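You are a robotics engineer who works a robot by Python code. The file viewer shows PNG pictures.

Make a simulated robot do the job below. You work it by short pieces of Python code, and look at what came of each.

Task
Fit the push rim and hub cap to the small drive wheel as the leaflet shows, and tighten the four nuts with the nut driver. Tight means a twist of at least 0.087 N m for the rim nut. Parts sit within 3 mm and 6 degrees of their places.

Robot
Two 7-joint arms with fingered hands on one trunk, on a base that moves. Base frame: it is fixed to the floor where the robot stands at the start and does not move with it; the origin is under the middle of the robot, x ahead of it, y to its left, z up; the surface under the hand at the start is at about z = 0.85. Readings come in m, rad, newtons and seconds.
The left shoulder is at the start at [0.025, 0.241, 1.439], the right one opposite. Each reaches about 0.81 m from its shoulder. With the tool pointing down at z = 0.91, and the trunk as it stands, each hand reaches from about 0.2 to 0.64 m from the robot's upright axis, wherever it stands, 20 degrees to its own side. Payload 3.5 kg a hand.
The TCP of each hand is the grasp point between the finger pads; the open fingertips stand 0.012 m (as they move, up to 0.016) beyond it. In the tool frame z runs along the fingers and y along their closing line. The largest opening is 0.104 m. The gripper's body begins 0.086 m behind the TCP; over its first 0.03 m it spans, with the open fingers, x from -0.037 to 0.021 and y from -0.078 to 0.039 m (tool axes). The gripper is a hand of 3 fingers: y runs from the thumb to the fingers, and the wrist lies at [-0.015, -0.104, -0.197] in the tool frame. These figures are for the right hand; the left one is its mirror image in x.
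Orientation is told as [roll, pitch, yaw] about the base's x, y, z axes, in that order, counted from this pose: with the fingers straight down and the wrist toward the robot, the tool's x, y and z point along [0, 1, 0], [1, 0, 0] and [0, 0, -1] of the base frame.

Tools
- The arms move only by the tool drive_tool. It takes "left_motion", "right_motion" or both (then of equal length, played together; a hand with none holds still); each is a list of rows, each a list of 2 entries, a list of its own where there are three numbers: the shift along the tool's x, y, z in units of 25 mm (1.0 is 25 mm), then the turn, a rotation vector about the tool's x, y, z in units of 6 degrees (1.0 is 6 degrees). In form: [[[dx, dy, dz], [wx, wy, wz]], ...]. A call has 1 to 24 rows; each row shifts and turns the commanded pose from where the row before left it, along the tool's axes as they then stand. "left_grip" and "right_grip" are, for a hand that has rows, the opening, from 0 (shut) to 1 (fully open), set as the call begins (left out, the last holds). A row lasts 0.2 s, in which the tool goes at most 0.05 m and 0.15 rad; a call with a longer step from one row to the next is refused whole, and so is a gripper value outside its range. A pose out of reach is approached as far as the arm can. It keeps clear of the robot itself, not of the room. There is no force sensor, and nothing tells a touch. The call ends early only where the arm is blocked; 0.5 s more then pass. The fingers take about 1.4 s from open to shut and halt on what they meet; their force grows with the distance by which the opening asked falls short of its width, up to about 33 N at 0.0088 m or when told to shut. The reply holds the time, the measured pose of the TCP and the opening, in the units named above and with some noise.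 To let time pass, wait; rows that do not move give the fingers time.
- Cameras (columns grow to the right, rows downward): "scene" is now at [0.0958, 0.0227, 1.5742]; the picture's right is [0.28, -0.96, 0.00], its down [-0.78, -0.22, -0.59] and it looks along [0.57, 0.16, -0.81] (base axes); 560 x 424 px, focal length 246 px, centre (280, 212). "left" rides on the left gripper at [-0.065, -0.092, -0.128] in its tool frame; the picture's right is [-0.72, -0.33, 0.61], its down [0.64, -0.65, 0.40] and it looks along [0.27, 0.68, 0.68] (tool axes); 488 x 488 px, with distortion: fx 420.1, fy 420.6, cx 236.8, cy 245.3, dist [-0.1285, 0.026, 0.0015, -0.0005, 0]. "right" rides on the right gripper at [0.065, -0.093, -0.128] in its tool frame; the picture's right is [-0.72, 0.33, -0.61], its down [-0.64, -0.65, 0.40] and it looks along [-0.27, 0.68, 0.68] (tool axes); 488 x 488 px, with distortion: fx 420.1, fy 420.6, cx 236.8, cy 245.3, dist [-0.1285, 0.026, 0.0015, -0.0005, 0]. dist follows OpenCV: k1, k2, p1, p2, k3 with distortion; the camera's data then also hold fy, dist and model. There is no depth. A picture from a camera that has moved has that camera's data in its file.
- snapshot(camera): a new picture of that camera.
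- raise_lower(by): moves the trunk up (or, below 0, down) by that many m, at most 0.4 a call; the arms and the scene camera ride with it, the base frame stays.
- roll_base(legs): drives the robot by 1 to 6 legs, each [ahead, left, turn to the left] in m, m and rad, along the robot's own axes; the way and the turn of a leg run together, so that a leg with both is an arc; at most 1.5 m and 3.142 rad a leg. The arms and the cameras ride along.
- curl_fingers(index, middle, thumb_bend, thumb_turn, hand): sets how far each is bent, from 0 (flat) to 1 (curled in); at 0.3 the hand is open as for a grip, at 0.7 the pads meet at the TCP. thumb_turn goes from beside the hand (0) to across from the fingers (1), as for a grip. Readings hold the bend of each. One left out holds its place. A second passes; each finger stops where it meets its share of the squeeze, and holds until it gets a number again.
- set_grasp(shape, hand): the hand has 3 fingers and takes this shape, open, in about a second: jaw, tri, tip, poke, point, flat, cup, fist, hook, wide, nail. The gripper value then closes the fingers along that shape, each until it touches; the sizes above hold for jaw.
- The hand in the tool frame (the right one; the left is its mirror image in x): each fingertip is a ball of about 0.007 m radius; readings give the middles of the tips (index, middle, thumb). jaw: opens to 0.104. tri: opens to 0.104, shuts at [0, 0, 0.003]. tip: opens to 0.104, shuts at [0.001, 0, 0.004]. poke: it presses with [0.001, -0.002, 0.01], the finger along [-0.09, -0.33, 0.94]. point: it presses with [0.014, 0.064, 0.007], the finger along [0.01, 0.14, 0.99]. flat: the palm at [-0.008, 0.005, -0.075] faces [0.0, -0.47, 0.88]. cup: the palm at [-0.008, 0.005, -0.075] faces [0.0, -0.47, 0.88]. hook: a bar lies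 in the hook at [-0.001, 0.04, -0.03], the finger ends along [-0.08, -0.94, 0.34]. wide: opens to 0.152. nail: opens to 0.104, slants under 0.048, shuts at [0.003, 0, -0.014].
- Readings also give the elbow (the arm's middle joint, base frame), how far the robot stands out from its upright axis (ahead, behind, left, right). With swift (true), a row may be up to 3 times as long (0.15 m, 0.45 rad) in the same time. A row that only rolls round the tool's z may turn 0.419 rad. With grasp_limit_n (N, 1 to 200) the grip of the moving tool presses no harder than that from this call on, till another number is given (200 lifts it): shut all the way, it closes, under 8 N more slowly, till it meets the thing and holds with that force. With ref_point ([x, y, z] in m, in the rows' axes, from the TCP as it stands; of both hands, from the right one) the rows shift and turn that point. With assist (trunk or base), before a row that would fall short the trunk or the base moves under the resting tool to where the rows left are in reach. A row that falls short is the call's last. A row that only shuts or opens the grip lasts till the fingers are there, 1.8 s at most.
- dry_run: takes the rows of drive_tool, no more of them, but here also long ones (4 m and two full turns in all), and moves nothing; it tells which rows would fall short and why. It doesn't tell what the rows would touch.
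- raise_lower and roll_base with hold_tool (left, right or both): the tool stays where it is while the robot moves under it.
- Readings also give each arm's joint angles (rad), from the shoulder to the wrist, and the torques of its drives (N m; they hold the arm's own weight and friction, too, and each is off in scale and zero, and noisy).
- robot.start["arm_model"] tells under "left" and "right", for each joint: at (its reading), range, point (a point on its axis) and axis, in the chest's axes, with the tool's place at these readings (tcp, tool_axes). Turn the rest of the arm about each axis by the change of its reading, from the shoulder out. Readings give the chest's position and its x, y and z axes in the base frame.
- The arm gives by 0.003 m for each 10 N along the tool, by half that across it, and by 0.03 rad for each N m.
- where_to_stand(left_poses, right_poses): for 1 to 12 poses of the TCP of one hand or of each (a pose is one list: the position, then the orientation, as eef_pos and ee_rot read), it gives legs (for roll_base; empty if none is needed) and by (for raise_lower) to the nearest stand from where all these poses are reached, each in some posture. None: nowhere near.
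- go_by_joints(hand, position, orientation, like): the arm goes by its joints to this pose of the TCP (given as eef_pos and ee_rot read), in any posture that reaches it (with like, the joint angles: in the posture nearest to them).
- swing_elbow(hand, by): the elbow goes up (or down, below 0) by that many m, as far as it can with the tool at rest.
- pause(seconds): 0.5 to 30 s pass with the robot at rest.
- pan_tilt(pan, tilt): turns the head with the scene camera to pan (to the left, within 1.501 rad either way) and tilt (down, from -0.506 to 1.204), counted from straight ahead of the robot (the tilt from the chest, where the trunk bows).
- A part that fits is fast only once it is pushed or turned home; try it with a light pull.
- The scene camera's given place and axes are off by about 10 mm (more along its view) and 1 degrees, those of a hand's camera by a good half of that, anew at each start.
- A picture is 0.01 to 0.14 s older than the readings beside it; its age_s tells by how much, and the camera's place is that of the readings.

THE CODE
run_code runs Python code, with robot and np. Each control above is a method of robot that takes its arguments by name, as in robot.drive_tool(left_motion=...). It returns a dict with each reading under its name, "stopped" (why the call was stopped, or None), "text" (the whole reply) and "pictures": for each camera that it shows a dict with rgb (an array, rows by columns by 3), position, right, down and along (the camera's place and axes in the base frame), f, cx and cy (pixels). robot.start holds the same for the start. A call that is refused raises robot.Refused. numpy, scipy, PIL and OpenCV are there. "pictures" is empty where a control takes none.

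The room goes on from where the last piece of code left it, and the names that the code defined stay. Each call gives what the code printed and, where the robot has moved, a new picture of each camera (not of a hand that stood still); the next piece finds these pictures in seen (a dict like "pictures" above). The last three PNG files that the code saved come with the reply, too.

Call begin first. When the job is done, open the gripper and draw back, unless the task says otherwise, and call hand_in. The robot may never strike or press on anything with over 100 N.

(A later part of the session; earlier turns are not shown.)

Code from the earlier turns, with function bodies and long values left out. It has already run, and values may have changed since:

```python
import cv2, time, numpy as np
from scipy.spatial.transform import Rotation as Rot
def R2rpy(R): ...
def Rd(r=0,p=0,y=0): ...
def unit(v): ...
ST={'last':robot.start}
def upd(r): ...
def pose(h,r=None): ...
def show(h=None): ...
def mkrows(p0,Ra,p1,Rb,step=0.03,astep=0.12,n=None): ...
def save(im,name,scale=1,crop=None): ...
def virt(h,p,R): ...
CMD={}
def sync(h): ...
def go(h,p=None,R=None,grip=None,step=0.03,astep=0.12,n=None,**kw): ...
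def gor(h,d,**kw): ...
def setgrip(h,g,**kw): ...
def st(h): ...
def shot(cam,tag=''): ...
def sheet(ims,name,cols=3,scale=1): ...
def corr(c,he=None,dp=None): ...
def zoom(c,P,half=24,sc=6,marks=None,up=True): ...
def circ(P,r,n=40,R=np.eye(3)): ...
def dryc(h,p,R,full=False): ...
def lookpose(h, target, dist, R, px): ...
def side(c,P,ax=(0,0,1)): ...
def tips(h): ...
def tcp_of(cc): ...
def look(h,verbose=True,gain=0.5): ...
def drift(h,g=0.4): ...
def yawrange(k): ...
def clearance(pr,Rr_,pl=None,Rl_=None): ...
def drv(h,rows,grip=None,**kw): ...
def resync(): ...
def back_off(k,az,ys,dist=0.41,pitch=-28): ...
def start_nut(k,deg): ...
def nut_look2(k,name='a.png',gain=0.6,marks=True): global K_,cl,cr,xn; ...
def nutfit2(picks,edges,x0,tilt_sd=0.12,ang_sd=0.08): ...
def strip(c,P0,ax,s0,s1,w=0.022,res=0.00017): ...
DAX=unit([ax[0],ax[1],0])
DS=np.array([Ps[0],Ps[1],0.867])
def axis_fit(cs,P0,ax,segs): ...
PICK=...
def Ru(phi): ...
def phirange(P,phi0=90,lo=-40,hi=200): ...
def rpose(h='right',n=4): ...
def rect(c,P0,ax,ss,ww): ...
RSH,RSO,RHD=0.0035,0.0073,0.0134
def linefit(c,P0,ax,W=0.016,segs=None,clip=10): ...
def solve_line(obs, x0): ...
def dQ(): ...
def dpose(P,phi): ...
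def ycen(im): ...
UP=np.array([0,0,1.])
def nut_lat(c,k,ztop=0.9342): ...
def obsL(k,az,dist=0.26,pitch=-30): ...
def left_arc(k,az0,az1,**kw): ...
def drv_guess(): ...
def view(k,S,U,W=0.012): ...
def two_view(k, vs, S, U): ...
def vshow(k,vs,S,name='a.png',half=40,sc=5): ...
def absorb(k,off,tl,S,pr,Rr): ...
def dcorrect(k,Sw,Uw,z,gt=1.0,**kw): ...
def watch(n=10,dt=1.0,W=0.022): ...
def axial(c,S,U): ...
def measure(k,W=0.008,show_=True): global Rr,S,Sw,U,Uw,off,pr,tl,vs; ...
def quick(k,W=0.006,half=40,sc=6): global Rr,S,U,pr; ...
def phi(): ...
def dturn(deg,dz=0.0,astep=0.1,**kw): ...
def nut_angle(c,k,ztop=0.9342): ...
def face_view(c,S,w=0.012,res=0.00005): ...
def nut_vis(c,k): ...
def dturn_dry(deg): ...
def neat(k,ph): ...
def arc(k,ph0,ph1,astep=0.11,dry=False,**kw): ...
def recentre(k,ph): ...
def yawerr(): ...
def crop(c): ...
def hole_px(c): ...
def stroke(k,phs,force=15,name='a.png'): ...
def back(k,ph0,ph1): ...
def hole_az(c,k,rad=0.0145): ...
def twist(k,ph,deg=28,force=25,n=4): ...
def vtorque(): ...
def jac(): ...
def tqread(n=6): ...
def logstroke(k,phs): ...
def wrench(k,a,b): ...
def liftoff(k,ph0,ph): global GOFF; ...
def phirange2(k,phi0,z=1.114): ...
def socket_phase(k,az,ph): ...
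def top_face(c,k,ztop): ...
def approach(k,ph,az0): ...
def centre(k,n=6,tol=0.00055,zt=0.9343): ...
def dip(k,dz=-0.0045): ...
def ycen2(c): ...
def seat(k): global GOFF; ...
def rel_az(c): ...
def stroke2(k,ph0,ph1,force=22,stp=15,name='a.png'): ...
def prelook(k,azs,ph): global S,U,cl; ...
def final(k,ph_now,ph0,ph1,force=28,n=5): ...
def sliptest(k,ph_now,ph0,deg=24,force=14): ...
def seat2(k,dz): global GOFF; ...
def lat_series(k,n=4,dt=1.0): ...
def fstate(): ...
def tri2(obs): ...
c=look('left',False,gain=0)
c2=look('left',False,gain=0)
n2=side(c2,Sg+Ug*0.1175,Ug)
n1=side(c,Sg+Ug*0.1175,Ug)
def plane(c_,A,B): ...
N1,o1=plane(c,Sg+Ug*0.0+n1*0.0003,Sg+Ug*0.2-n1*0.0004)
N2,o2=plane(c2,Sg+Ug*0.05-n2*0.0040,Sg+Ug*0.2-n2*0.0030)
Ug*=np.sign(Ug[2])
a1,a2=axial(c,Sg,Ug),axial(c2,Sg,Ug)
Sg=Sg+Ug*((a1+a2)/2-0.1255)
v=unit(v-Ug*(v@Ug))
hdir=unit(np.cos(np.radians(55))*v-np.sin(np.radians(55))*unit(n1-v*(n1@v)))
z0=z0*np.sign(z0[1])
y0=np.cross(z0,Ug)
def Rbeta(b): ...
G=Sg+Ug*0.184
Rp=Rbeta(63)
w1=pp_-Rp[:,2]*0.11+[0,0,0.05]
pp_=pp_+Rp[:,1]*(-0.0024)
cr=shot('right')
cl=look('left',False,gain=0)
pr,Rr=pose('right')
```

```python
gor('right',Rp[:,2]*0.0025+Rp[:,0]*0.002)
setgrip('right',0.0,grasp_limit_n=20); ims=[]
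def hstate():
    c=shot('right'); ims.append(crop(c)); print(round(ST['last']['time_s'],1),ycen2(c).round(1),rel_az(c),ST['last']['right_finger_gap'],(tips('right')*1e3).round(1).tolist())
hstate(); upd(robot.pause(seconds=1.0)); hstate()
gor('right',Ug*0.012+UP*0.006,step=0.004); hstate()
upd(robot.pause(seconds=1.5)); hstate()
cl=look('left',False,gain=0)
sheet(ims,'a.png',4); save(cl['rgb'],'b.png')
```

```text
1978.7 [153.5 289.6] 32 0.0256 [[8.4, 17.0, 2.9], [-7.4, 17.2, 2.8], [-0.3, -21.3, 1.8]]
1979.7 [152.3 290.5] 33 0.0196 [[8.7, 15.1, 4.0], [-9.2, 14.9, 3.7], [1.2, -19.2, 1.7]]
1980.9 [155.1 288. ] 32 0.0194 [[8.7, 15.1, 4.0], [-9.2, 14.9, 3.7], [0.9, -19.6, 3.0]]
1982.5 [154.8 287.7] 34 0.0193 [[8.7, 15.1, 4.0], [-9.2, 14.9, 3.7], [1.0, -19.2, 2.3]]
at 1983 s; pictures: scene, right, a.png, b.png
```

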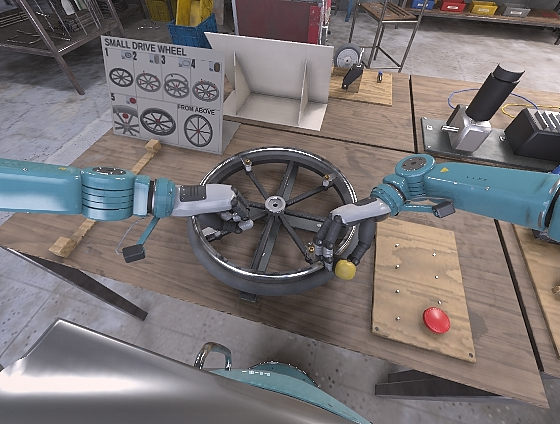

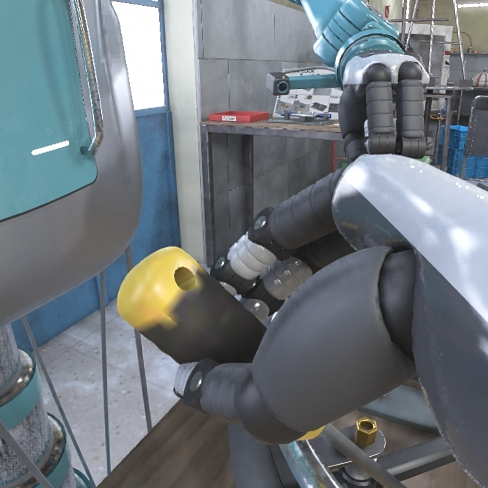

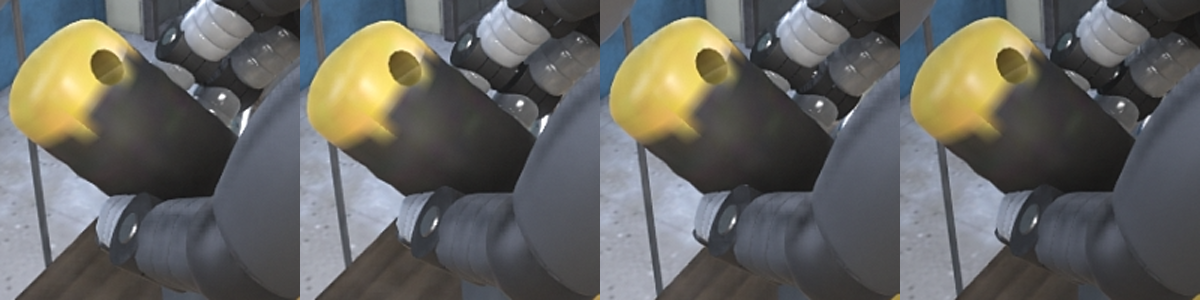

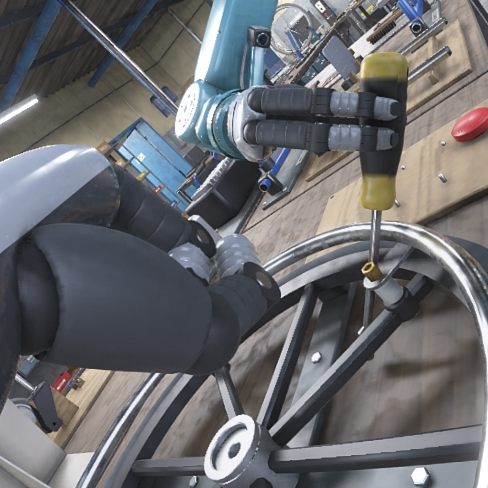

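```python
ims=[]
gor('right',[0,0,0.04],step=0.008); hstate()
gor('right',[0.01,-0.01,0.085],step=0.012); hstate()
Rl_=PICK['cmd'][1]; w2=np.array([0.72,-0.10,1.10])
print(dryc('right',w2,Rl_)); print(PICK['true'][0],PICK['cmd'][0])
cl=look('left',False,gain=0); sheet(ims+[cv2.resize(cl['rgb'],(300,300))],'a.png',3)
```

```text
1984.1 [164.7 286.6] 37 0.0186 [[8.7, 15.1, 4.0], [-9.3, 15.0, 3.9], [1.0, -19.2, 2.3]]
1986.1 [167.4 287.6] 39 0.0185 [[8.7, 15.1, 4.0], [-9.3, 15.0, 3.9], [1.0, -19.2, 2.3]]
right hand would fall short: row 12, 13, 14, 15, 16 (row 12: joint 3, 7 at its end (1 is at the shoulder); short by 0.013 m and 0.122 rad; another posture of the arm reaches the last pose; with assist the robot looks for a place from which the rows are in reach)
[ 0.8644 -0.1262  0.8673] [ 0.8652 -0.1278  0.8641]
at 1986 s; pictures: scene, right, a.png
```

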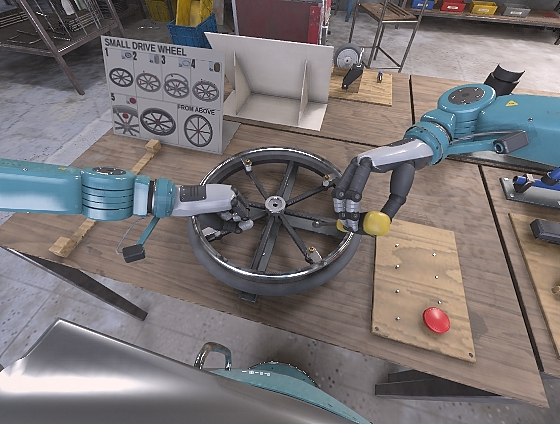

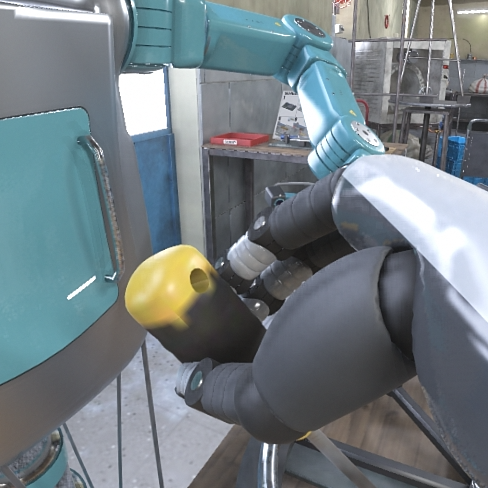

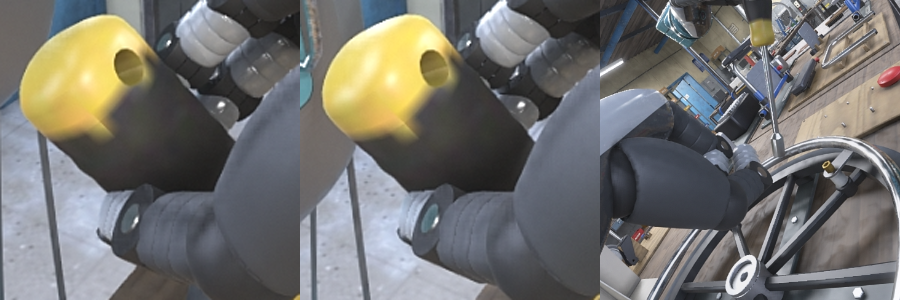

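```python
def dry_route(wps,ns):
    rows=[]; pp,Rp_=CMD['right']
    for (p,R),n in zip(wps,ns): rows+=mkrows(pp,Rp_,np.array(p,float),R,n=n); pp,Rp_=np.array(p,float),R
    return '\n'.join(l for l in robot.dry_run(right_motion=rows)['text'].split('\n') if 'fingertips' not in l)[:260]
pend=PICK['true'][0]
for wp in ([0.64,-0.06,1.17],[0.70,-0.08,1.15],[0.72,-0.1,1.12]):
  for ph_ in (100,85):
    print(wp,ph_,dry_route([([0.57,0.0,1.17],Ru(150)),(wp,Ru(ph_)),([0.80,-0.12,1.0],Rl_),(pend+[0,0,0.01],Rl_)],[6,6,9,3]))
```

```text
[0.64, -0.06, 1.17] 100 right hand would fall short: row 18, 19, 20, 21, 22, 23, 24 (row 18: joint 3, 7 at its end (1 is at the shoulder); short by 0.014 m and 0.105 rad; another posture of the arm reaches the last pose; with assist the robot looks for a place from which the rows are
[0.64, -0.06, 1.17] 85 every row is in reach
[0.7, -0.08, 1.15] 100 right hand would fall short: row 19, 20, 21, 22, 23, 24 (row 19: joint 3, 7 at its end (1 is at the shoulder); short by 0.021 m and 0.209 rad; another posture of the arm reaches the last pose; with assist the robot looks for a place from which the rows are in 
[0.7, -0.08, 1.15] 85 every row is in reach
[0.72, -0.1, 1.12] 100 right hand would fall short: row 19, 20, 21, 22, 23, 24 (row 19: joint 3, 7 at its end (1 is at the shoulder); short by 0.015 m and 0.175 rad; another posture of the arm reaches the last pose; with assist the robot looks for a place from which the rows are in 
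[0.72, -0.1, 1.12] 85 every row is in reach
at 1986 s; pictures: scene
```

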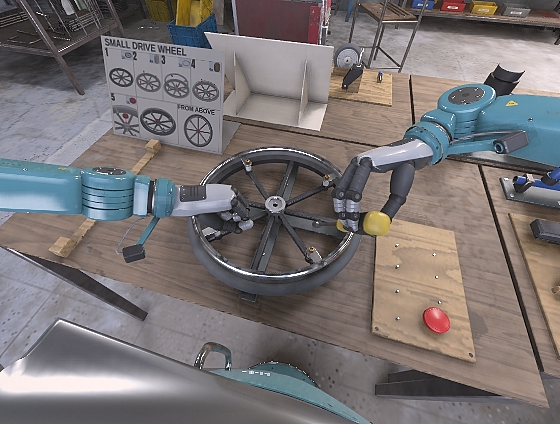

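```python
ims=[]
go('right',np.array([0.57,0.0,1.17]),Ru(150),step=0.015,astep=0.08); hstate()
go('right',np.array([0.72,-0.10,1.13]),Ru(85),step=0.02,astep=0.08); hstate()
show()
sheet(ims,'a.png',3)
pr,Rr=pose('right'); cl=look('left',False,gain=0); cr=corr(shot('right'))
s0g=np.array([-0.184,-0.001,0.028]); ug=unit(np.array([1,0,-0.165]))
fl=linefit(cl,pr+Rr@s0g,Rr@ug,W=0.03); fr=linefit(cr,pr+Rr@s0g,Rr@ug,W=0.03,segs=[(0.07,0.125,RSH,1.0)]); print(fl['d'],fl['score'],fr['d'],fr['score'])
save(np.vstack([strip(q,pr+Rr@s0g,Rr@ug,-0.01,0.245,w=0.035,res=0.00025) for q in (cl,cr,corr(shot('scene')))]),'b.png')
```

```text
1989.2 [164. 289.] 35 0.0191 [[9.0, 14.7, 3.1], [-8.9, 14.7, 3.5], [-0.5, -19.5, 1.6]]
1992.6 [165.1 287.1] 32 0.0187 [[8.8, 15.1, 4.1], [-7.5, 14.8, 3.8], [1.1, -19.1, 2.5]]
left p [0.5178 0.211  1.0136] rpy [  0.2 -30.  -54.9] gap 0.0 q [1.553, 1.344, -2.068, 2.292, 0.115, 0.024, 1.014] t 1992.6
right p [ 0.7188 -0.1006  1.1277] rpy [90.1  0.1 -4.9] gap 0.0187 q [1.091, 1.159, -1.44, 1.85, 1.232, 0.302, 1.585] t 1992.6
(np.float64(-0.0007999999999998384), np.float64(-0.0009499999999998385)) 19.755765563022813 (np.float64(-0.002399999999999845), np.float64(-0.0007999999999998384)) 13.426724161783133
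at 1993 s; pictures: scene, right, a.png, b.png
```

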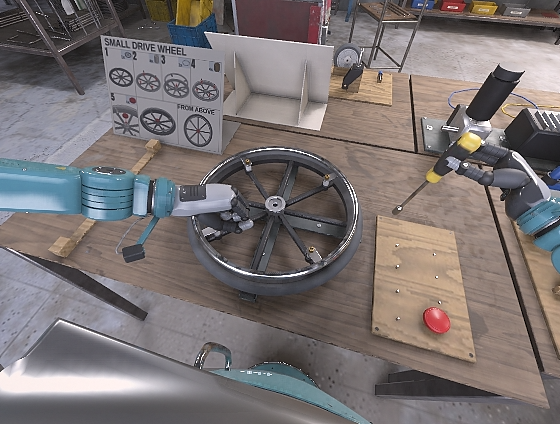

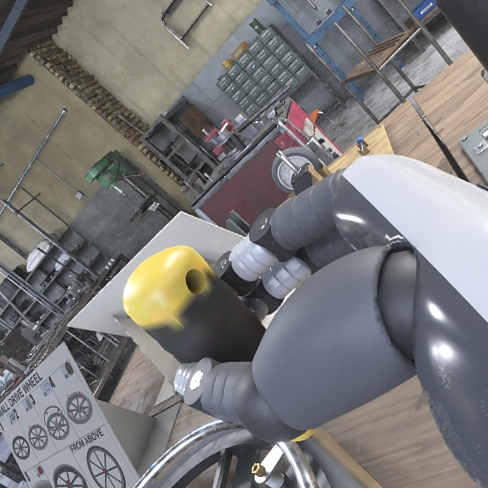

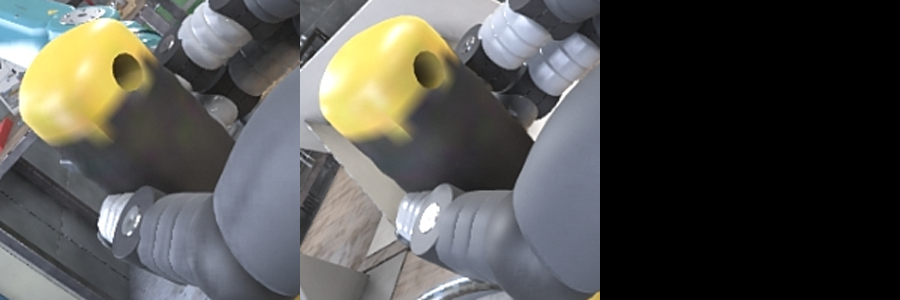

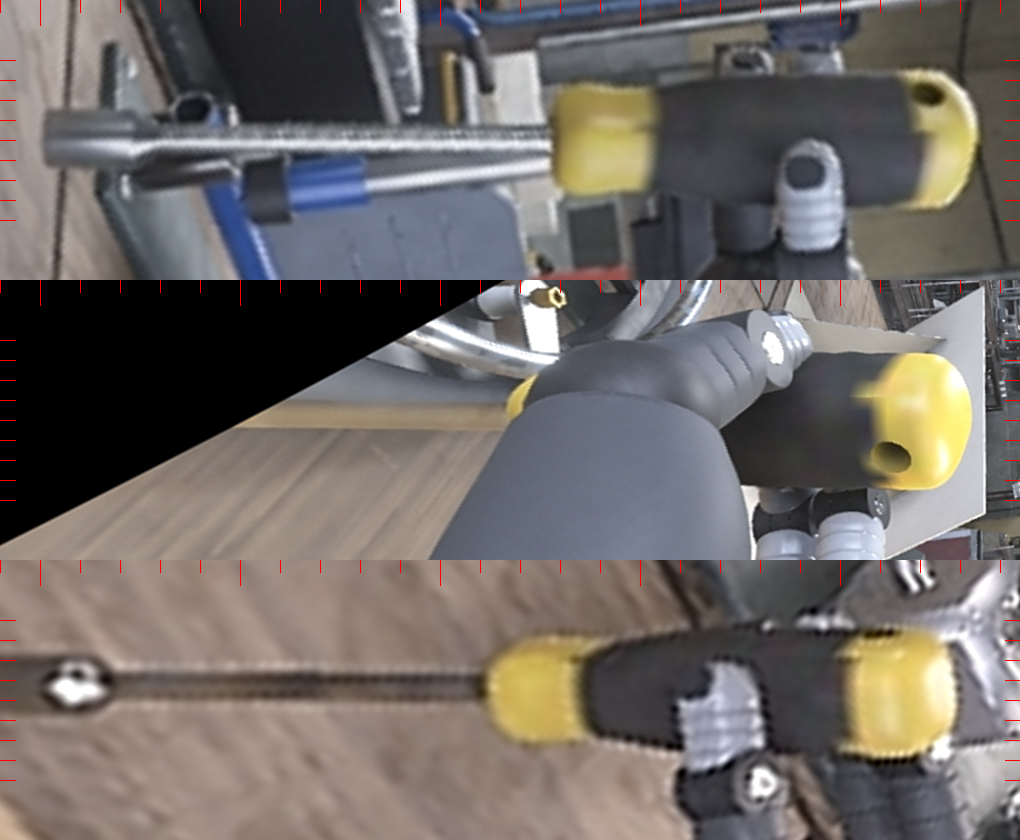

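```python
from scipy.spatial.transform import Slerp
s0h=np.array([-0.184,-0.001,0.029]); Rlay=Rd(0,-1,12.6)
sl=Slerp([0,1],Rot.from_matrix(np.array([Ru(86),Rlay]))); wps=[]
for t in np.linspace(0,1,19):
    R=sl(t).as_matrix(); xy=np.array([0.84,-0.135])*(1-t)+np.array([0.8655,-0.131])*t
    z=0.850+0.0073+0.010+0.012*t-(R@s0h)[2]; wps.append((np.r_[xy,z],R))
print([(w[0]+w[1]@s0h).round(3).tolist() for w in wps[::3]],wps[-1][0])
up0=(wps[0][0]+[0,0,0.04],wps[0][1])
t=dry_route([up0]+wps+[(np.array([0.8655,-0.131,0.868]),Rlay)],[3]+[1]*19+[2]); print(t)
if 'every' in t:
    ims=[]
    go('right',*up0,step=0.02,astep=0.06); hstate(); go('right',*wps[0],step=0.012)
    rows=[]; pp,Rq=CMD['right']
    for p,R in wps[1:]: rows+=mkrows(pp,Rq,p,R,n=1); pp,Rq=p,R
    drv('right',rows); hstate(); st('right'); show()
    sheet(ims,'a.png',2)
```

```text
[[0.841, -0.106, 0.867], [0.849, -0.154, 0.869], [0.859, -0.2, 0.871], [0.87, -0.242, 0.873], [0.882, -0.275, 0.875], [0.894, -0.299, 0.877], [0.905, -0.311, 0.879]] [ 0.8655 -0.131   0.9083]
right hand would fall short: row 20, 21, 22 (row 20: joint 3, 7 at its end (1 is at the shoulder); short by 0.014 m and 0.087 rad; another posture of the arm reaches the last pose; with assist the robot looks for a place from which the rows are in reach)
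at 1993 s; pictures: scene
```

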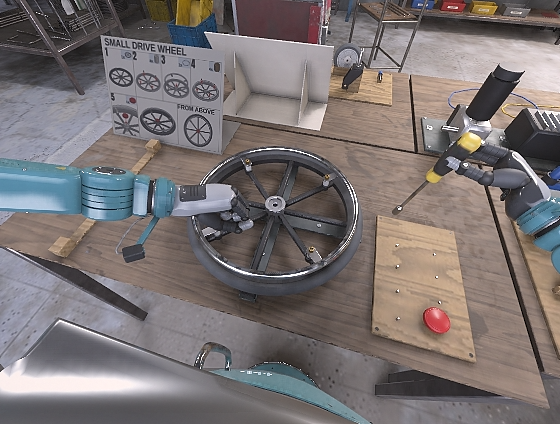

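```python
def laypath(ph0,n=16):
    sl=Slerp([0,1],Rot.from_matrix(np.array([Ru(ph0),Rlay]))); wps=[]
    for t in np.linspace(0,1,n):
        R=sl(t).as_matrix(); xy=np.array([0.83,-0.135])*(1-t)+np.array([0.8655,-0.131])*t
        z=0.850+0.0073+0.010+0.012*t-(R@s0h)[2]; wps.append((np.r_[xy,z],R))
    return wps
for ph0 in (75,65,55,45):
    wps=laypath(ph0); up0=(wps[0][0]+[0,0,0.04],wps[0][1])
    print(ph0,dry_route([up0]+wps+[(np.array([0.8655,-0.131,0.868]),Rlay)],[6]+[1]*16+[2]),[(w[0]+w[1]@s0h).round(2).tolist() for w in wps[::5]])
```

```text
75 right hand would fall short: row 20, 21, 22 (row 20: joint 3, 7 at its end (1 is at the shoulder); short by 0.017 m and 0.122 rad; another posture of the arm reaches the last pose; with assist the robot looks for a place from which the rows are in reach) [[0.84, -0.11, 0.87], [0.85, -0.2, 0.87], [0.87, -0.28, 0.88], [0.91, -0.31, 0.88]]
65 every row is in reach [[0.84, -0.11, 0.87], [0.85, -0.2, 0.87], [0.87, -0.28, 0.88], [0.91, -0.31, 0.88]]
55 every row is in reach [[0.85, -0.11, 0.87], [0.84, -0.2, 0.87], [0.87, -0.28, 0.88], [0.91, -0.31, 0.88]]
45 every row is in reach [[0.85, -0.11, 0.87], [0.84, -0.21, 0.87], [0.86, -0.28, 0.88], [0.91, -0.31, 0.88]]
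at 1993 s; pictures: scene
```

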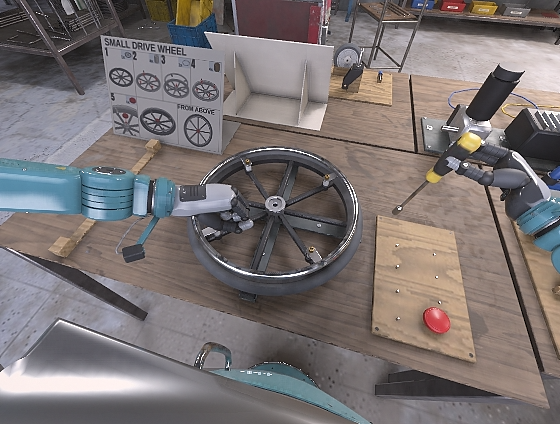

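```python
wps=laypath(52,n=20); up0=(wps[0][0]+[0,0,0.04],wps[0][1]); ims=[]
go('right',*up0,step=0.015,astep=0.07); hstate(); show(); print(ST['last']['right_elbow'])
t=dry_route(wps+[(np.array([0.8655,-0.131,0.868]),Rlay)],[1]*20+[2]); print(t)
if 'every' in t:
    go('right',*wps[0],step=0.012)
    rows=[]; pp,Rq=CMD['right']
    for p,R in wps[1:]: rows+=mkrows(pp,Rq,p,R,n=1); pp,Rq=p,R
    drv('right',rows); hstate(); st('right')
    cr=look('right',gain=0)
sheet(ims,'a.png',2)
```

```text
1994.9 [164.2 287.8] 31 0.0187 [[8.7, 13.8, 3.7], [-7.5, 14.8, 3.8], [1.1, -19.1, 2.5]]
left p [0.5178 0.211  1.0136] rpy [  0.1 -29.9 -55. ] gap 0.0 q [1.553, 1.344, -2.068, 2.292, 0.115, 0.024, 1.014] t 1994.9
right p [ 0.8317 -0.1329  1.0925] rpy [ 90.5   0.  -37.9] gap 0.0187 q [1.004, 0.902, -1.361, 1.667, 2.365, 0.675, 0.436] t 1994.9
[0.4384, -0.414, 1.1587]
right hand would fall short: row 15, 16, 17, 18, 19 (row 15: joint 3, 5 at its end (1 is at the shoulder); short by 0.005 m and 0.052 rad; another posture of the arm reaches the last pose; with assist the robot looks for a place from which the rows are in reac
at 1995 s; pictures: scene, right, a.png
```

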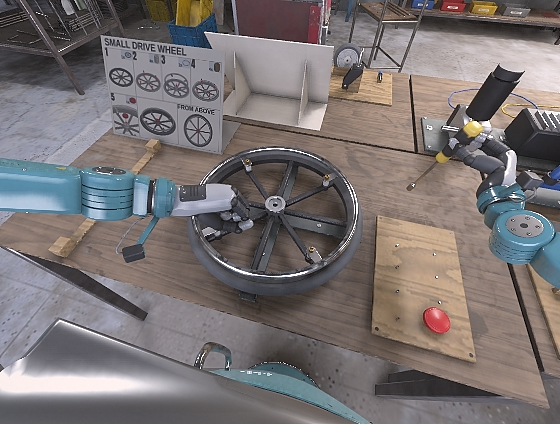

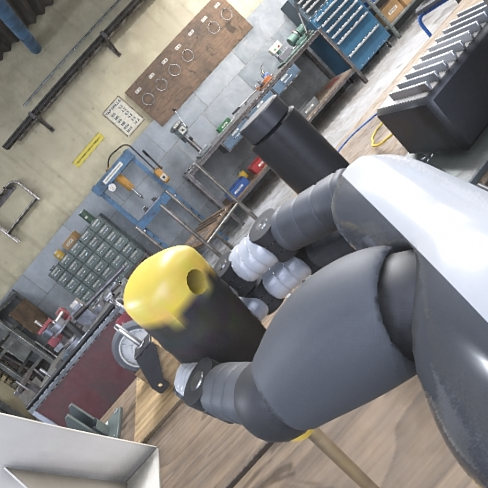

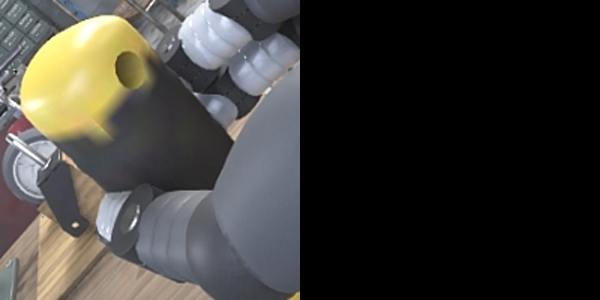

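```python
def laypath2(ph0,xy0,Rend,n=14):
    sl=Slerp([0,1],Rot.from_matrix(np.array([Ru(ph0),Rend]))); wps=[]
    for t in np.linspace(0,1,n):
        R=sl(t).as_matrix(); xy=np.array(xy0)*(1-t)+np.array([0.8655,-0.131])*t
        z=0.860+0.0073+0.012+0.002*t-(R@s0h)[2]; wps.append((np.r_[xy,z],R))
    return wps
for ph0,xy0 in ((52,(0.83,-0.135)),(90,(0.80,-0.135)),(115,(0.76,-0.135)),(130,(0.72,-0.135)),(130,(0.65,-0.135))):
  for Rend,nm in ((Rd(0,-1,12.6),'0'),(Rd(0,-13,12.6),'p-13'),(Rd(0,11,12.6),'p+11'),(Rd(0,-1,25),'y25')):
    wps=laypath2(ph0,xy0,Rend)
    print(ph0,xy0,nm,dry_route(wps+[(np.array([0.8655,-0.131,0.868]),Rend)],[9]+[1]*13+[2])[:130])
```

```text
52 (0.83, -0.135) 0 right hand would fall short: row 19, 20, 21, 22 (row 19: joint 3, 5 at its end (1 is at the shoulder); short by 0.017 m and 0.122 
52 (0.83, -0.135) p-13 right hand would fall short: row 20, 21, 22 (row 20: joint 3, 5 at its end (1 is at the shoulder); short by 0.019 m and 0.122 rad;
52 (0.83, -0.135) p+11 right hand would fall short: row 23, 24 (row 23: the arm is stretched; short by 0.018 m and 0.0 rad; the last pose is in reach wit
52 (0.83, -0.135) y25 every row is in reach
90 (0.8, -0.135) 0 every row is in reach
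90 (0.8, -0.135) p-13 every row is in reach
90 (0.8, -0.135) p+11 right hand would fall short: row 23, 24 (row 23: the arm is stretched; short by 0.017 m and 0.0 rad; the last pose is in reach wit
90 (0.8, -0.135) y25 every row is in reach
115 (0.76, -0.135) 0 every row is in reach
115 (0.76, -0.135) p-13 every row is in reach
115 (0.76, -0.135) p+11 right hand would fall short: row 23, 24 (row 23: the arm is stretched; short by 0.018 m and 0.0 rad; the last pose is in reach wit
115 (0.76, -0.135) y25 every row is in reach
130 (0.72, -0.135) 0 right hand would fall short: row 22, 23, 24 (row 22: joint 5, 7 at its end (1 is at the shoulder); short by 0.012 m and 0.07 rad; 
130 (0.72, -0.135) p-13 every row is in reach
130 (0.72, -0.135) p+11 right hand would fall short: row 23, 24 (row 23: joint 5, 7 at its end (1 is at the shoulder); short by 0.011 m and 0.0 rad; the l
130 (0.72, -0.135) y25 every row is in reach
130 (0.65, -0.135) 0 every row is in reach
130 (0.65, -0.135) p-13 every row is in reach
130 (0.65, -0.135) p+11 right hand would fall short: row 23, 24 (row 23: the arm is stretched; short by 0.016 m and 0.0 rad; the last pose is in reach wit
130 (0.65, -0.135) y25 every row is in reach
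at 1995 s; pictures: scene
```

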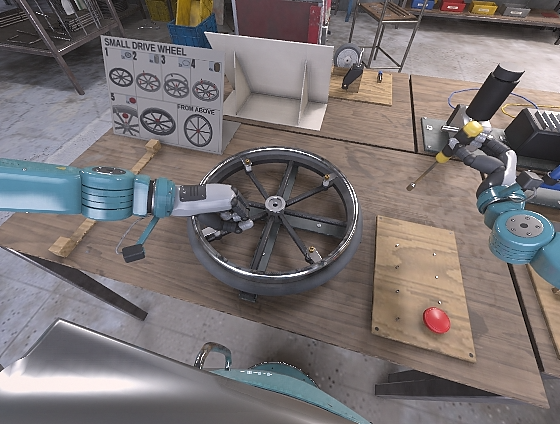

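```python
wps=laypath2(105,(0.80,-0.135),Rlay,n=20); ims=[]
go('right',wps[0][0]+[0,0,0.015],wps[0][1],step=0.015,astep=0.09); hstate(); show()
print([(w[0]+w[1]@s0h).round(3).tolist() for w in wps[::4]])
t=dry_route(wps+[(np.array([0.8655,-0.131,0.868]),Rlay)],[1]*20+[2]); print(t)
if 'every' in t and ST['last']['right_joint angles'][5]<0:
    rows=[]; pp,Rq=CMD['right']
    for p,R in wps: rows+=mkrows(pp,Rq,p,R,n=1); pp,Rq=p,R
    drv('right',rows); hstate(); st('right'); show()
    cr=look('right',gain=0)
sheet(ims,'a.png',2)
```

```text
1997.6 [166.  289.7] 33 0.0187 [[10.0, 13.6, 3.8], [-8.6, 16.3, 2.5], [-0.4, -18.9, 2.9]]
left p [0.5177 0.2109 1.0137] rpy [  0.1 -29.9 -55. ] gap 0.0 q [1.553, 1.344, -2.068, 2.292, 0.115, 0.024, 1.014] t 1997.6
right p [ 0.7995 -0.1345  1.0784] rpy [90.  -0.2 15. ] gap 0.0187 q [1.351, 0.661, -1.925, 0.693, 0.539, 1.147, 2.564] t 1997.6
[[0.792, -0.107, 0.879], [0.82, -0.166, 0.88], [0.848, -0.221, 0.88], [0.872, -0.267, 0.881], [0.893, -0.299, 0.881]]
right hand would fall short: row 18, 19, 20 (row 18: joint 3, 7 at its end (1 is at the shoulder); short by 0.011 m and 0.07 rad; another posture of the arm reaches the last pose; with assist the robot looks for a place from which the rows are in reach)
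at 1998 s; pictures: scene, right, a.png
```

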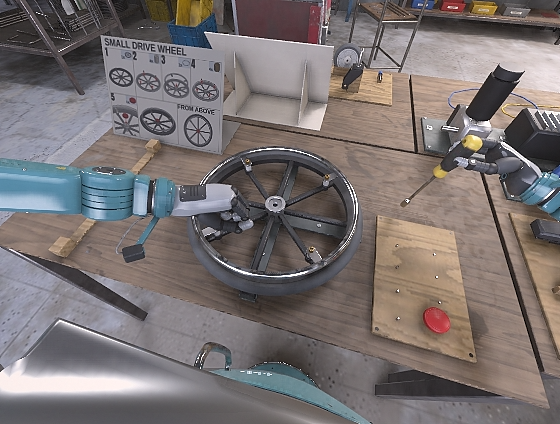

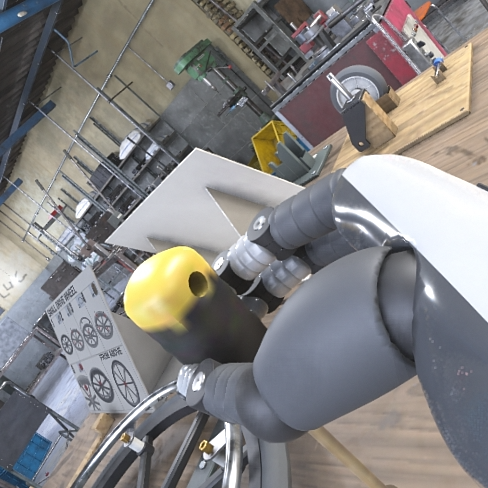

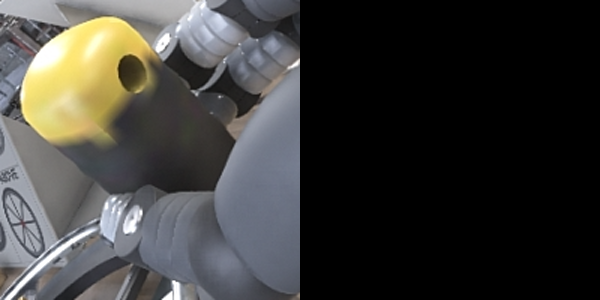

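```python
ims=[]
go('right',np.array([0.73,-0.12,1.17]),Ru(80),step=0.015,astep=0.08); hstate(); show()
def bend_rows(dq,st_=0.08):
    ax,pt,tcp=jac(); n=int(np.ceil(abs(dq)/st_)); pc,Rc=CMD['right']; w=pt[5]+(pc-tcp); out=[]
    for i in range(1,n+1):
        Q=Rot.from_rotvec(unit(ax[5])*dq*i/n).as_matrix(); out.append((w+Q@(pc-w),Q@Rc))
    return out
q=ST['last']['right_joint angles']; bw=bend_rows(-(q[5]+0.35))
print([(p.round(3).tolist(),(p+R@s0h).round(3).tolist()) for p,R in bw[::2]+bw[-1:]],R2rpy(bw[-1][1]))
print(dry_route(bw+[(np.array([0.84,-0.13,0.96]),Rlay),(np.array([0.8655,-0.131,0.868]),Rlay)],[1]*len(bw)+[10,2]))
```

```text
1999.8 [167.7 284.4] 31 0.0187 [[10.0, 13.6, 3.8], [-8.6, 16.3, 2.5], [0.6, -18.6, 3.1]]
left p [0.5179 0.2111 1.0134] rpy [  0.1 -30.  -54.8] gap 0.0 q [1.548, 1.344, -2.065, 2.29, 0.113, 0.024, 1.014] t 1999.8
right p [ 0.7288 -0.1202  1.1694] rpy [90.5  0.  -9.9] gap 0.0187 q [1.03, 1.225, -1.262, 1.934, 1.604, 0.199, 1.26] t 1999.8
[([0.726, -0.116, 1.154], [0.72, -0.097, 0.968]), ([0.715, -0.112, 1.121], [0.688, -0.112, 0.937]), ([0.701, -0.111, 1.09], [0.655, -0.132, 0.91]), ([0.684, -0.114, 1.06], [0.62, -0.156, 0.89]), ([0.684, -0.114, 1.06], [0.62, -0.156, 0.89])] [ 1.1661  0.3381 -0.0702]
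every row is in reach
at 2000 s; pictures: scene, right
```

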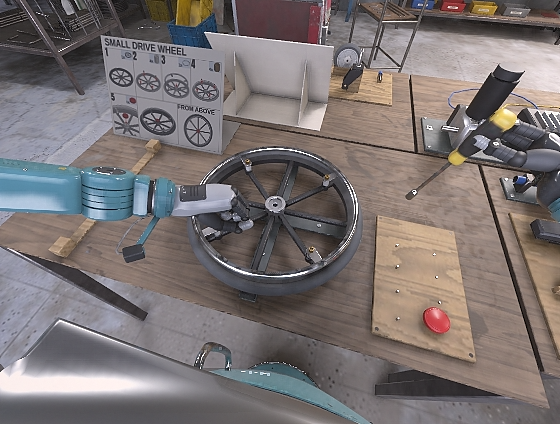

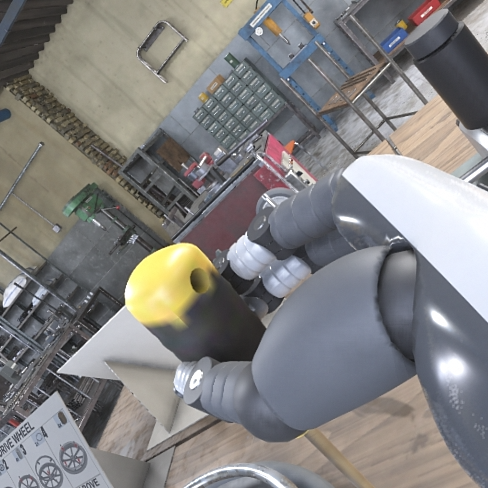

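```python
def run_wps(wl):
    rows=[]; pp,Rq=CMD['right']
    for p,R in wl: rows+=mkrows(pp,Rq,p,R,n=1); pp,Rq=p,R
    return drv('right',rows)
ims=[]
run_wps(bw); hstate(); show()
pc,Rc=CMD['right']; sl=Slerp([0,1],Rot.from_matrix(np.array([Rc,Rlay]))); wl=[]
for t in np.linspace(0,1,15)[1:]:
    R=sl(t).as_matrix(); xy=pc[:2]*(1-t)+np.array([0.8655,-0.131])*t; wl.append((np.r_[xy,0.893-0.008*t-(R@s0h)[2]],R))
print([(p+R@s0h).round(3).tolist() for p,R in wl[::3]],wl[-1][0])
t=dry_route(wl+[(np.array([0.8655,-0.131,0.868]),Rlay)],[1]*14+[2]); print(t)
if 'every' in t and ST['last']['right_joint angles'][5]<0:
    run_wps(wl); hstate(); st('right'); show()
    go('right',np.array([0.8655,-0.131,0.882]),Rlay,step=0.008); hstate()
    cr=look('right',gain=0)
sheet(ims,'a.png',3)
```

```text
2001.5 [171.4 284.3] 31 0.0188 [[9.6, 13.7, 2.5], [-8.6, 16.3, 2.5], [0.6, -18.6, 3.1]]
left p [0.5179 0.211  1.0133] rpy [  0.1 -29.9 -54.9] gap 0.0 q [1.553, 1.344, -2.068, 2.292, 0.115, 0.024, 1.016] t 2001.5
right p [ 0.6829 -0.1134  1.0596] rpy [67.2 19.4 -3.7] gap 0.0188 q [1.051, 1.223, -1.285, 1.936, 1.602, -0.347, 1.267] t 2001.5
[[0.639, -0.173, 0.892], [0.7, -0.22, 0.891], [0.762, -0.26, 0.889], [0.824, -0.29, 0.887], [0.885, -0.308, 0.886]] [ 0.8655 -0.131   0.914 ]
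every row is in reach
2004.9 [175.4 281.1] 30 0.0187 [[9.6, 13.7, 2.5], [-8.1, 16.2, 4.1], [2.8, -19.4, 3.3]]
right cmd [ 0.8655 -0.131   0.914 ] [ 0.  -1.  12.6] err mm [1.2 1.6 2.5] deg [-0.12  0.    0.12] gap 0.0187 t 2004.9
left p [0.5179 0.2109 1.0134] rpy [  0.1 -29.9 -54.9] gap 0.0 q [1.553, 1.344, -2.068, 2.292, 0.115, 0.024, 1.016] t 2004.9
right p [ 0.8667 -0.1294  0.9165] rpy [-0.1 -1.  12.7] gap 0.0187 q [1.309, 0.457, -1.503, 0.918, 1.037, -0.723, 0.552] t 2004.9
2006.5 [160.3 281.1] 27 0.019 [[10.2, 14.9, 3.8], [-7.7, 15.4, 3.3], [2.8, -19.4, 3.3]]
look right 973 n 31 true [ 0.8667 -0.1296  0.8825] true-cmd mm [1.17 1.37 0.54] deg [ 0.2  -0.38  0.05]
at 2006 s; pictures: scene, right, a.png
```

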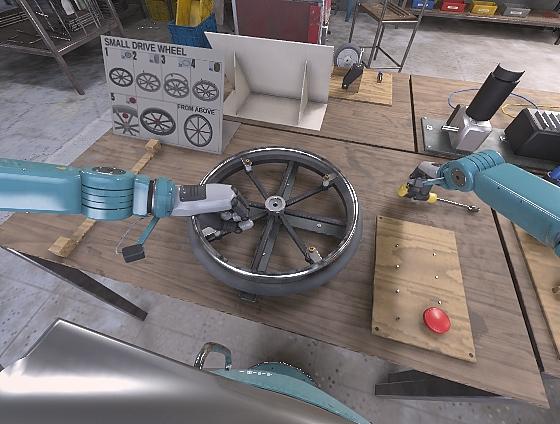

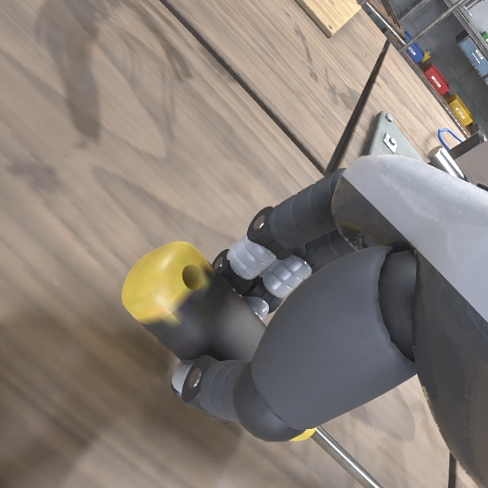

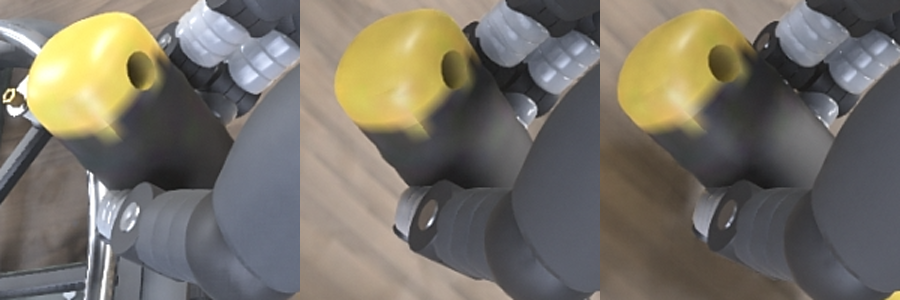

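```python
ims=[]
go('right',np.array([0.8645,-0.132,0.870]),Rlay,step=0.004); hstate(); cr=look('right',gain=0)
z=tcp_of(cr)[0][2]; gor('right',[0,0,max(-0.006,0.8655-z)],n=2); hstate(); cr=look('right',gain=0)
setgrip('right',0.30,grasp_limit_n=20); hstate()
setgrip('right',0.5); hstate()
gor('right',[0,0,0.05],step=0.01); upd(robot.pause(seconds=1.0))
cr=look('right'); sheet(ims,'a.png',4)
save(strip(cr,DS,DAX,-0.01,0.25,w=0.04,res=0.0003),'b.png')
```

```text
2007.6 [158.6 281.8] 27 0.0185 [[9.1, 15.2, 3.7], [-8.0, 15.4, 2.0], [1.0, -19.0, 2.7]]
look right 975 n 35 true [ 0.8663 -0.1302  0.8701] true-cmd mm [1.82 1.79 0.1 ] deg [ 0.21 -0.39 -0.02]
2008.4 [158.5 282.7] 23 0.0185 [[8.0, 15.1, 4.1], [-9.4, 16.2, 2.5], [1.3, -18.7, 1.6]]
look right 977 n 33 true [ 0.8651 -0.1304  0.8668] true-cmd mm [0.63 1.57 1.36] deg [ 0.01 -0.39  0.06]
2009.7 [155.2 280.9] None 0.0316 [[9.3, 23.7, 5.7], [-9.0, 23.0, 4.0], [0.4, -24.3, 2.5]]
2010.6 [155.1 279.4] None 0.0497 [[9.0, 32.6, 3.6], [-9.1, 33.0, 3.7], [0.5, -34.3, 3.7]]
look right 980 n 47 true [ 0.8656 -0.1303  0.9163] true-cmd mm [1.09 1.67 0.87] deg [ 0.42 -0.32  0.  ]
at 2013 s; pictures: scene, right, a.png, b.png
```

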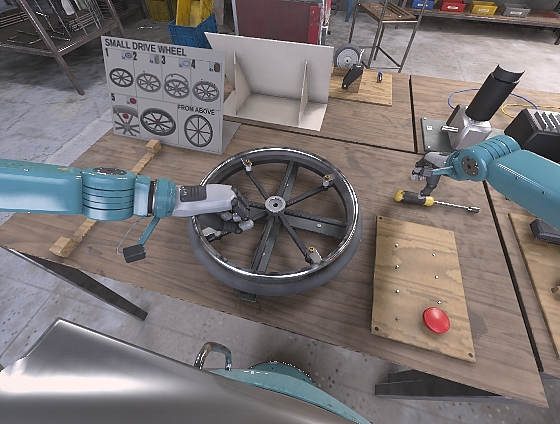

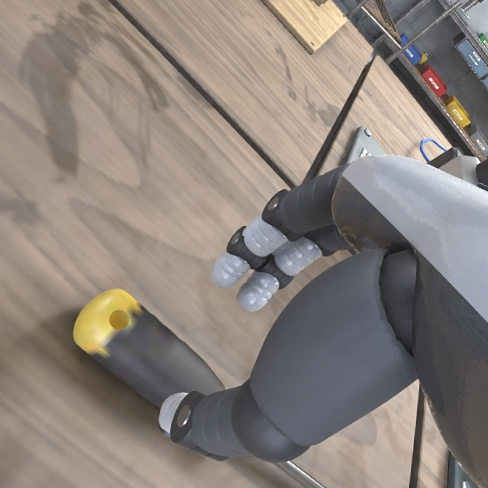

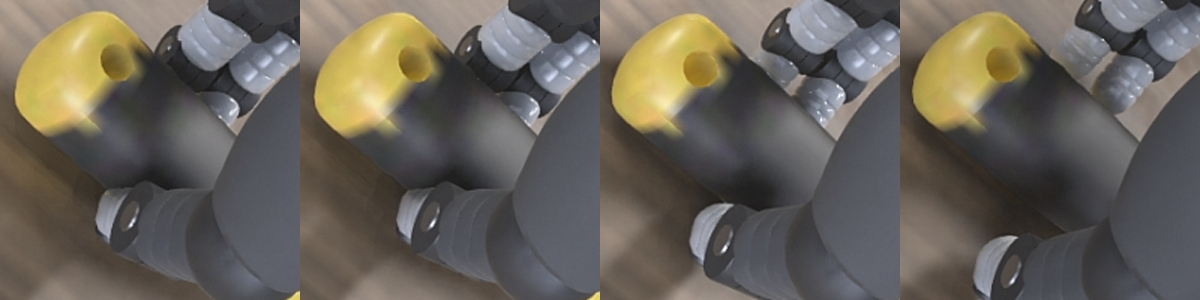

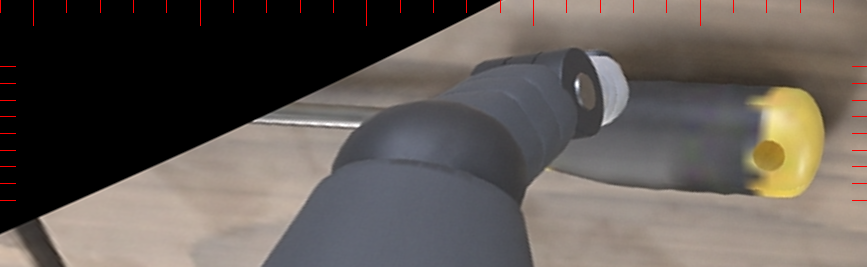

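```python
gor('right',[-0.03,0,0.08],step=0.02)
CAP=np.array([0.537,-0.205,0.866]); CV=[]
for yw,pit,px,dist in ((10,-15,(130,220),0.23),(75,-32,(130,200),0.25)):
    R=Rd(0,pit,yw); p=lookpose('right',CAP,dist,R,px); cam=virt('right',p,R)['position']; d=np.array(cam)-CAP
    t=dryc('right',p,R); print(p.round(3),np.round(cam,3),'elev',round(np.degrees(np.arctan2(d[2],np.hypot(*d[:2])))),t[:100])
    if 'every' in t and p[2]>0.905:
        go('right',p,R,step=0.025); CV.append(look('right'))
sheet([zoom(c,CAP,half=70,sc=5,marks=[circ(np.r_[CAP[:2],0.86],0.025)]) for c in CV],'a.png',2)
```

```text
[ 0.484 -0.27   0.895] [ 0.354 -0.228  1.003] elev 36 every row is in reach
[ 0.573 -0.309  0.873] [ 0.473 -0.435  0.941] elev 17 every row is in reach
Traceback (most recent call last):
  File "code226", line 8, in <module>
    sheet([zoom(c,CAP,half=70,sc=5,marks=[circ(np.r_[CAP[:2],0.86],0.025)]) for c in CV],'a.png',2)
    ~~~~~^^^^^^^^^^^^^^^^^^^^^^^^^^^^^^^^^^^^^^^^^^^^^^^^^^^^^^^^^^^^^^^^^^^^^^^^^^^^^^^^^^^^^^^^^^
ValueError: max() iterable argument is empty
at 2015 s; pictures: scene, right
```

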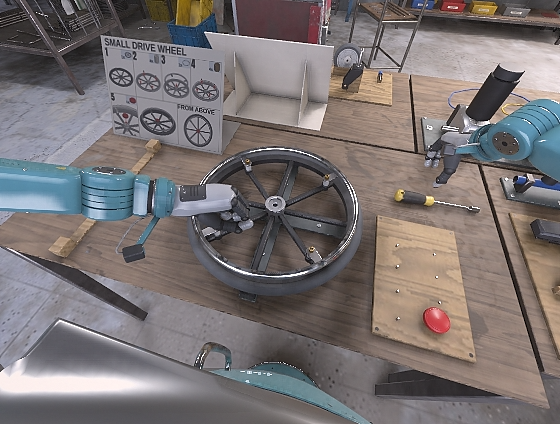

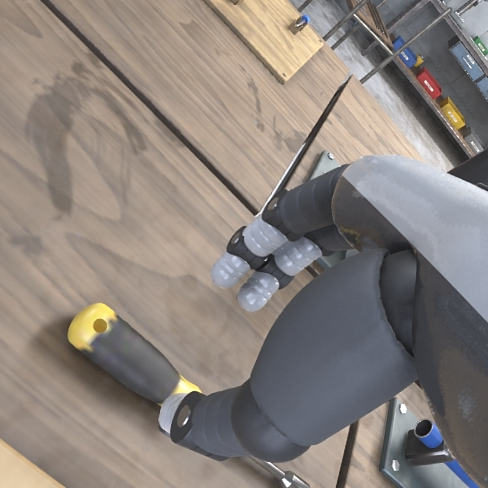

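```python
CV=[]
for yw,pit,px,dist in ((10,-5,(100,320),0.23),(80,-5,(100,320),0.23),(80,-36,(100,330),0.25)):
    R=Rd(0,pit,yw); p=lookpose('right',CAP,dist,R,px); cam=virt('right',p,R)['position']; d=np.array(cam)-CAP
    t=dryc('right',p,R); print(p.round(3),np.round(cam,3),'wrist',(p+R@[-0.015,-0.104,-0.197]).round(3),'elev',round(np.degrees(np.arctan2(d[2],np.hypot(*d[:2])))),t[:100])
    if 'every' in t and p[2]>0.905:
        go('right',p,R,step=0.025); CV.append(look('right'))
if CV: sheet([zoom(c,CAP,half=60,sc=4,marks=[circ(np.r_[CAP[:2],0.86],0.025)]) for c in CV],'a.png',3)
```

```text
[ 0.527 -0.241  0.935] [ 0.417 -0.195  1.062] wrist [ 0.411 -0.277  1.122] elev 58 every row is in reach
look right 981 n 61 true [ 0.5278 -0.242   0.9354] true-cmd mm [ 0.76 -0.65  0.9 ] deg [-0.08  0.12  0.41]
[ 0.568 -0.227  0.935] [ 0.487 -0.315  1.062] wrist [ 0.562 -0.348  1.122] elev 58 every row is in reach
look right 982 n 9 true [ 0.5673 -0.2252  0.9356] true-cmd mm [-0.49  1.56  1.1 ] deg [ 0.12 -0.14 -0.32]
[ 0.553 -0.273  0.929] [ 0.464 -0.411  0.987] wrist [ 0.534 -0.472  1.028] elev 29 every row is in reach
look right 983 n 7 true [ 0.5539 -0.2737  0.9288] true-cmd mm [ 0.39 -0.82 -0.64] deg [ 0.2  -0.12  0.05]
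at 2022 s; pictures: scene, right, a.png
```

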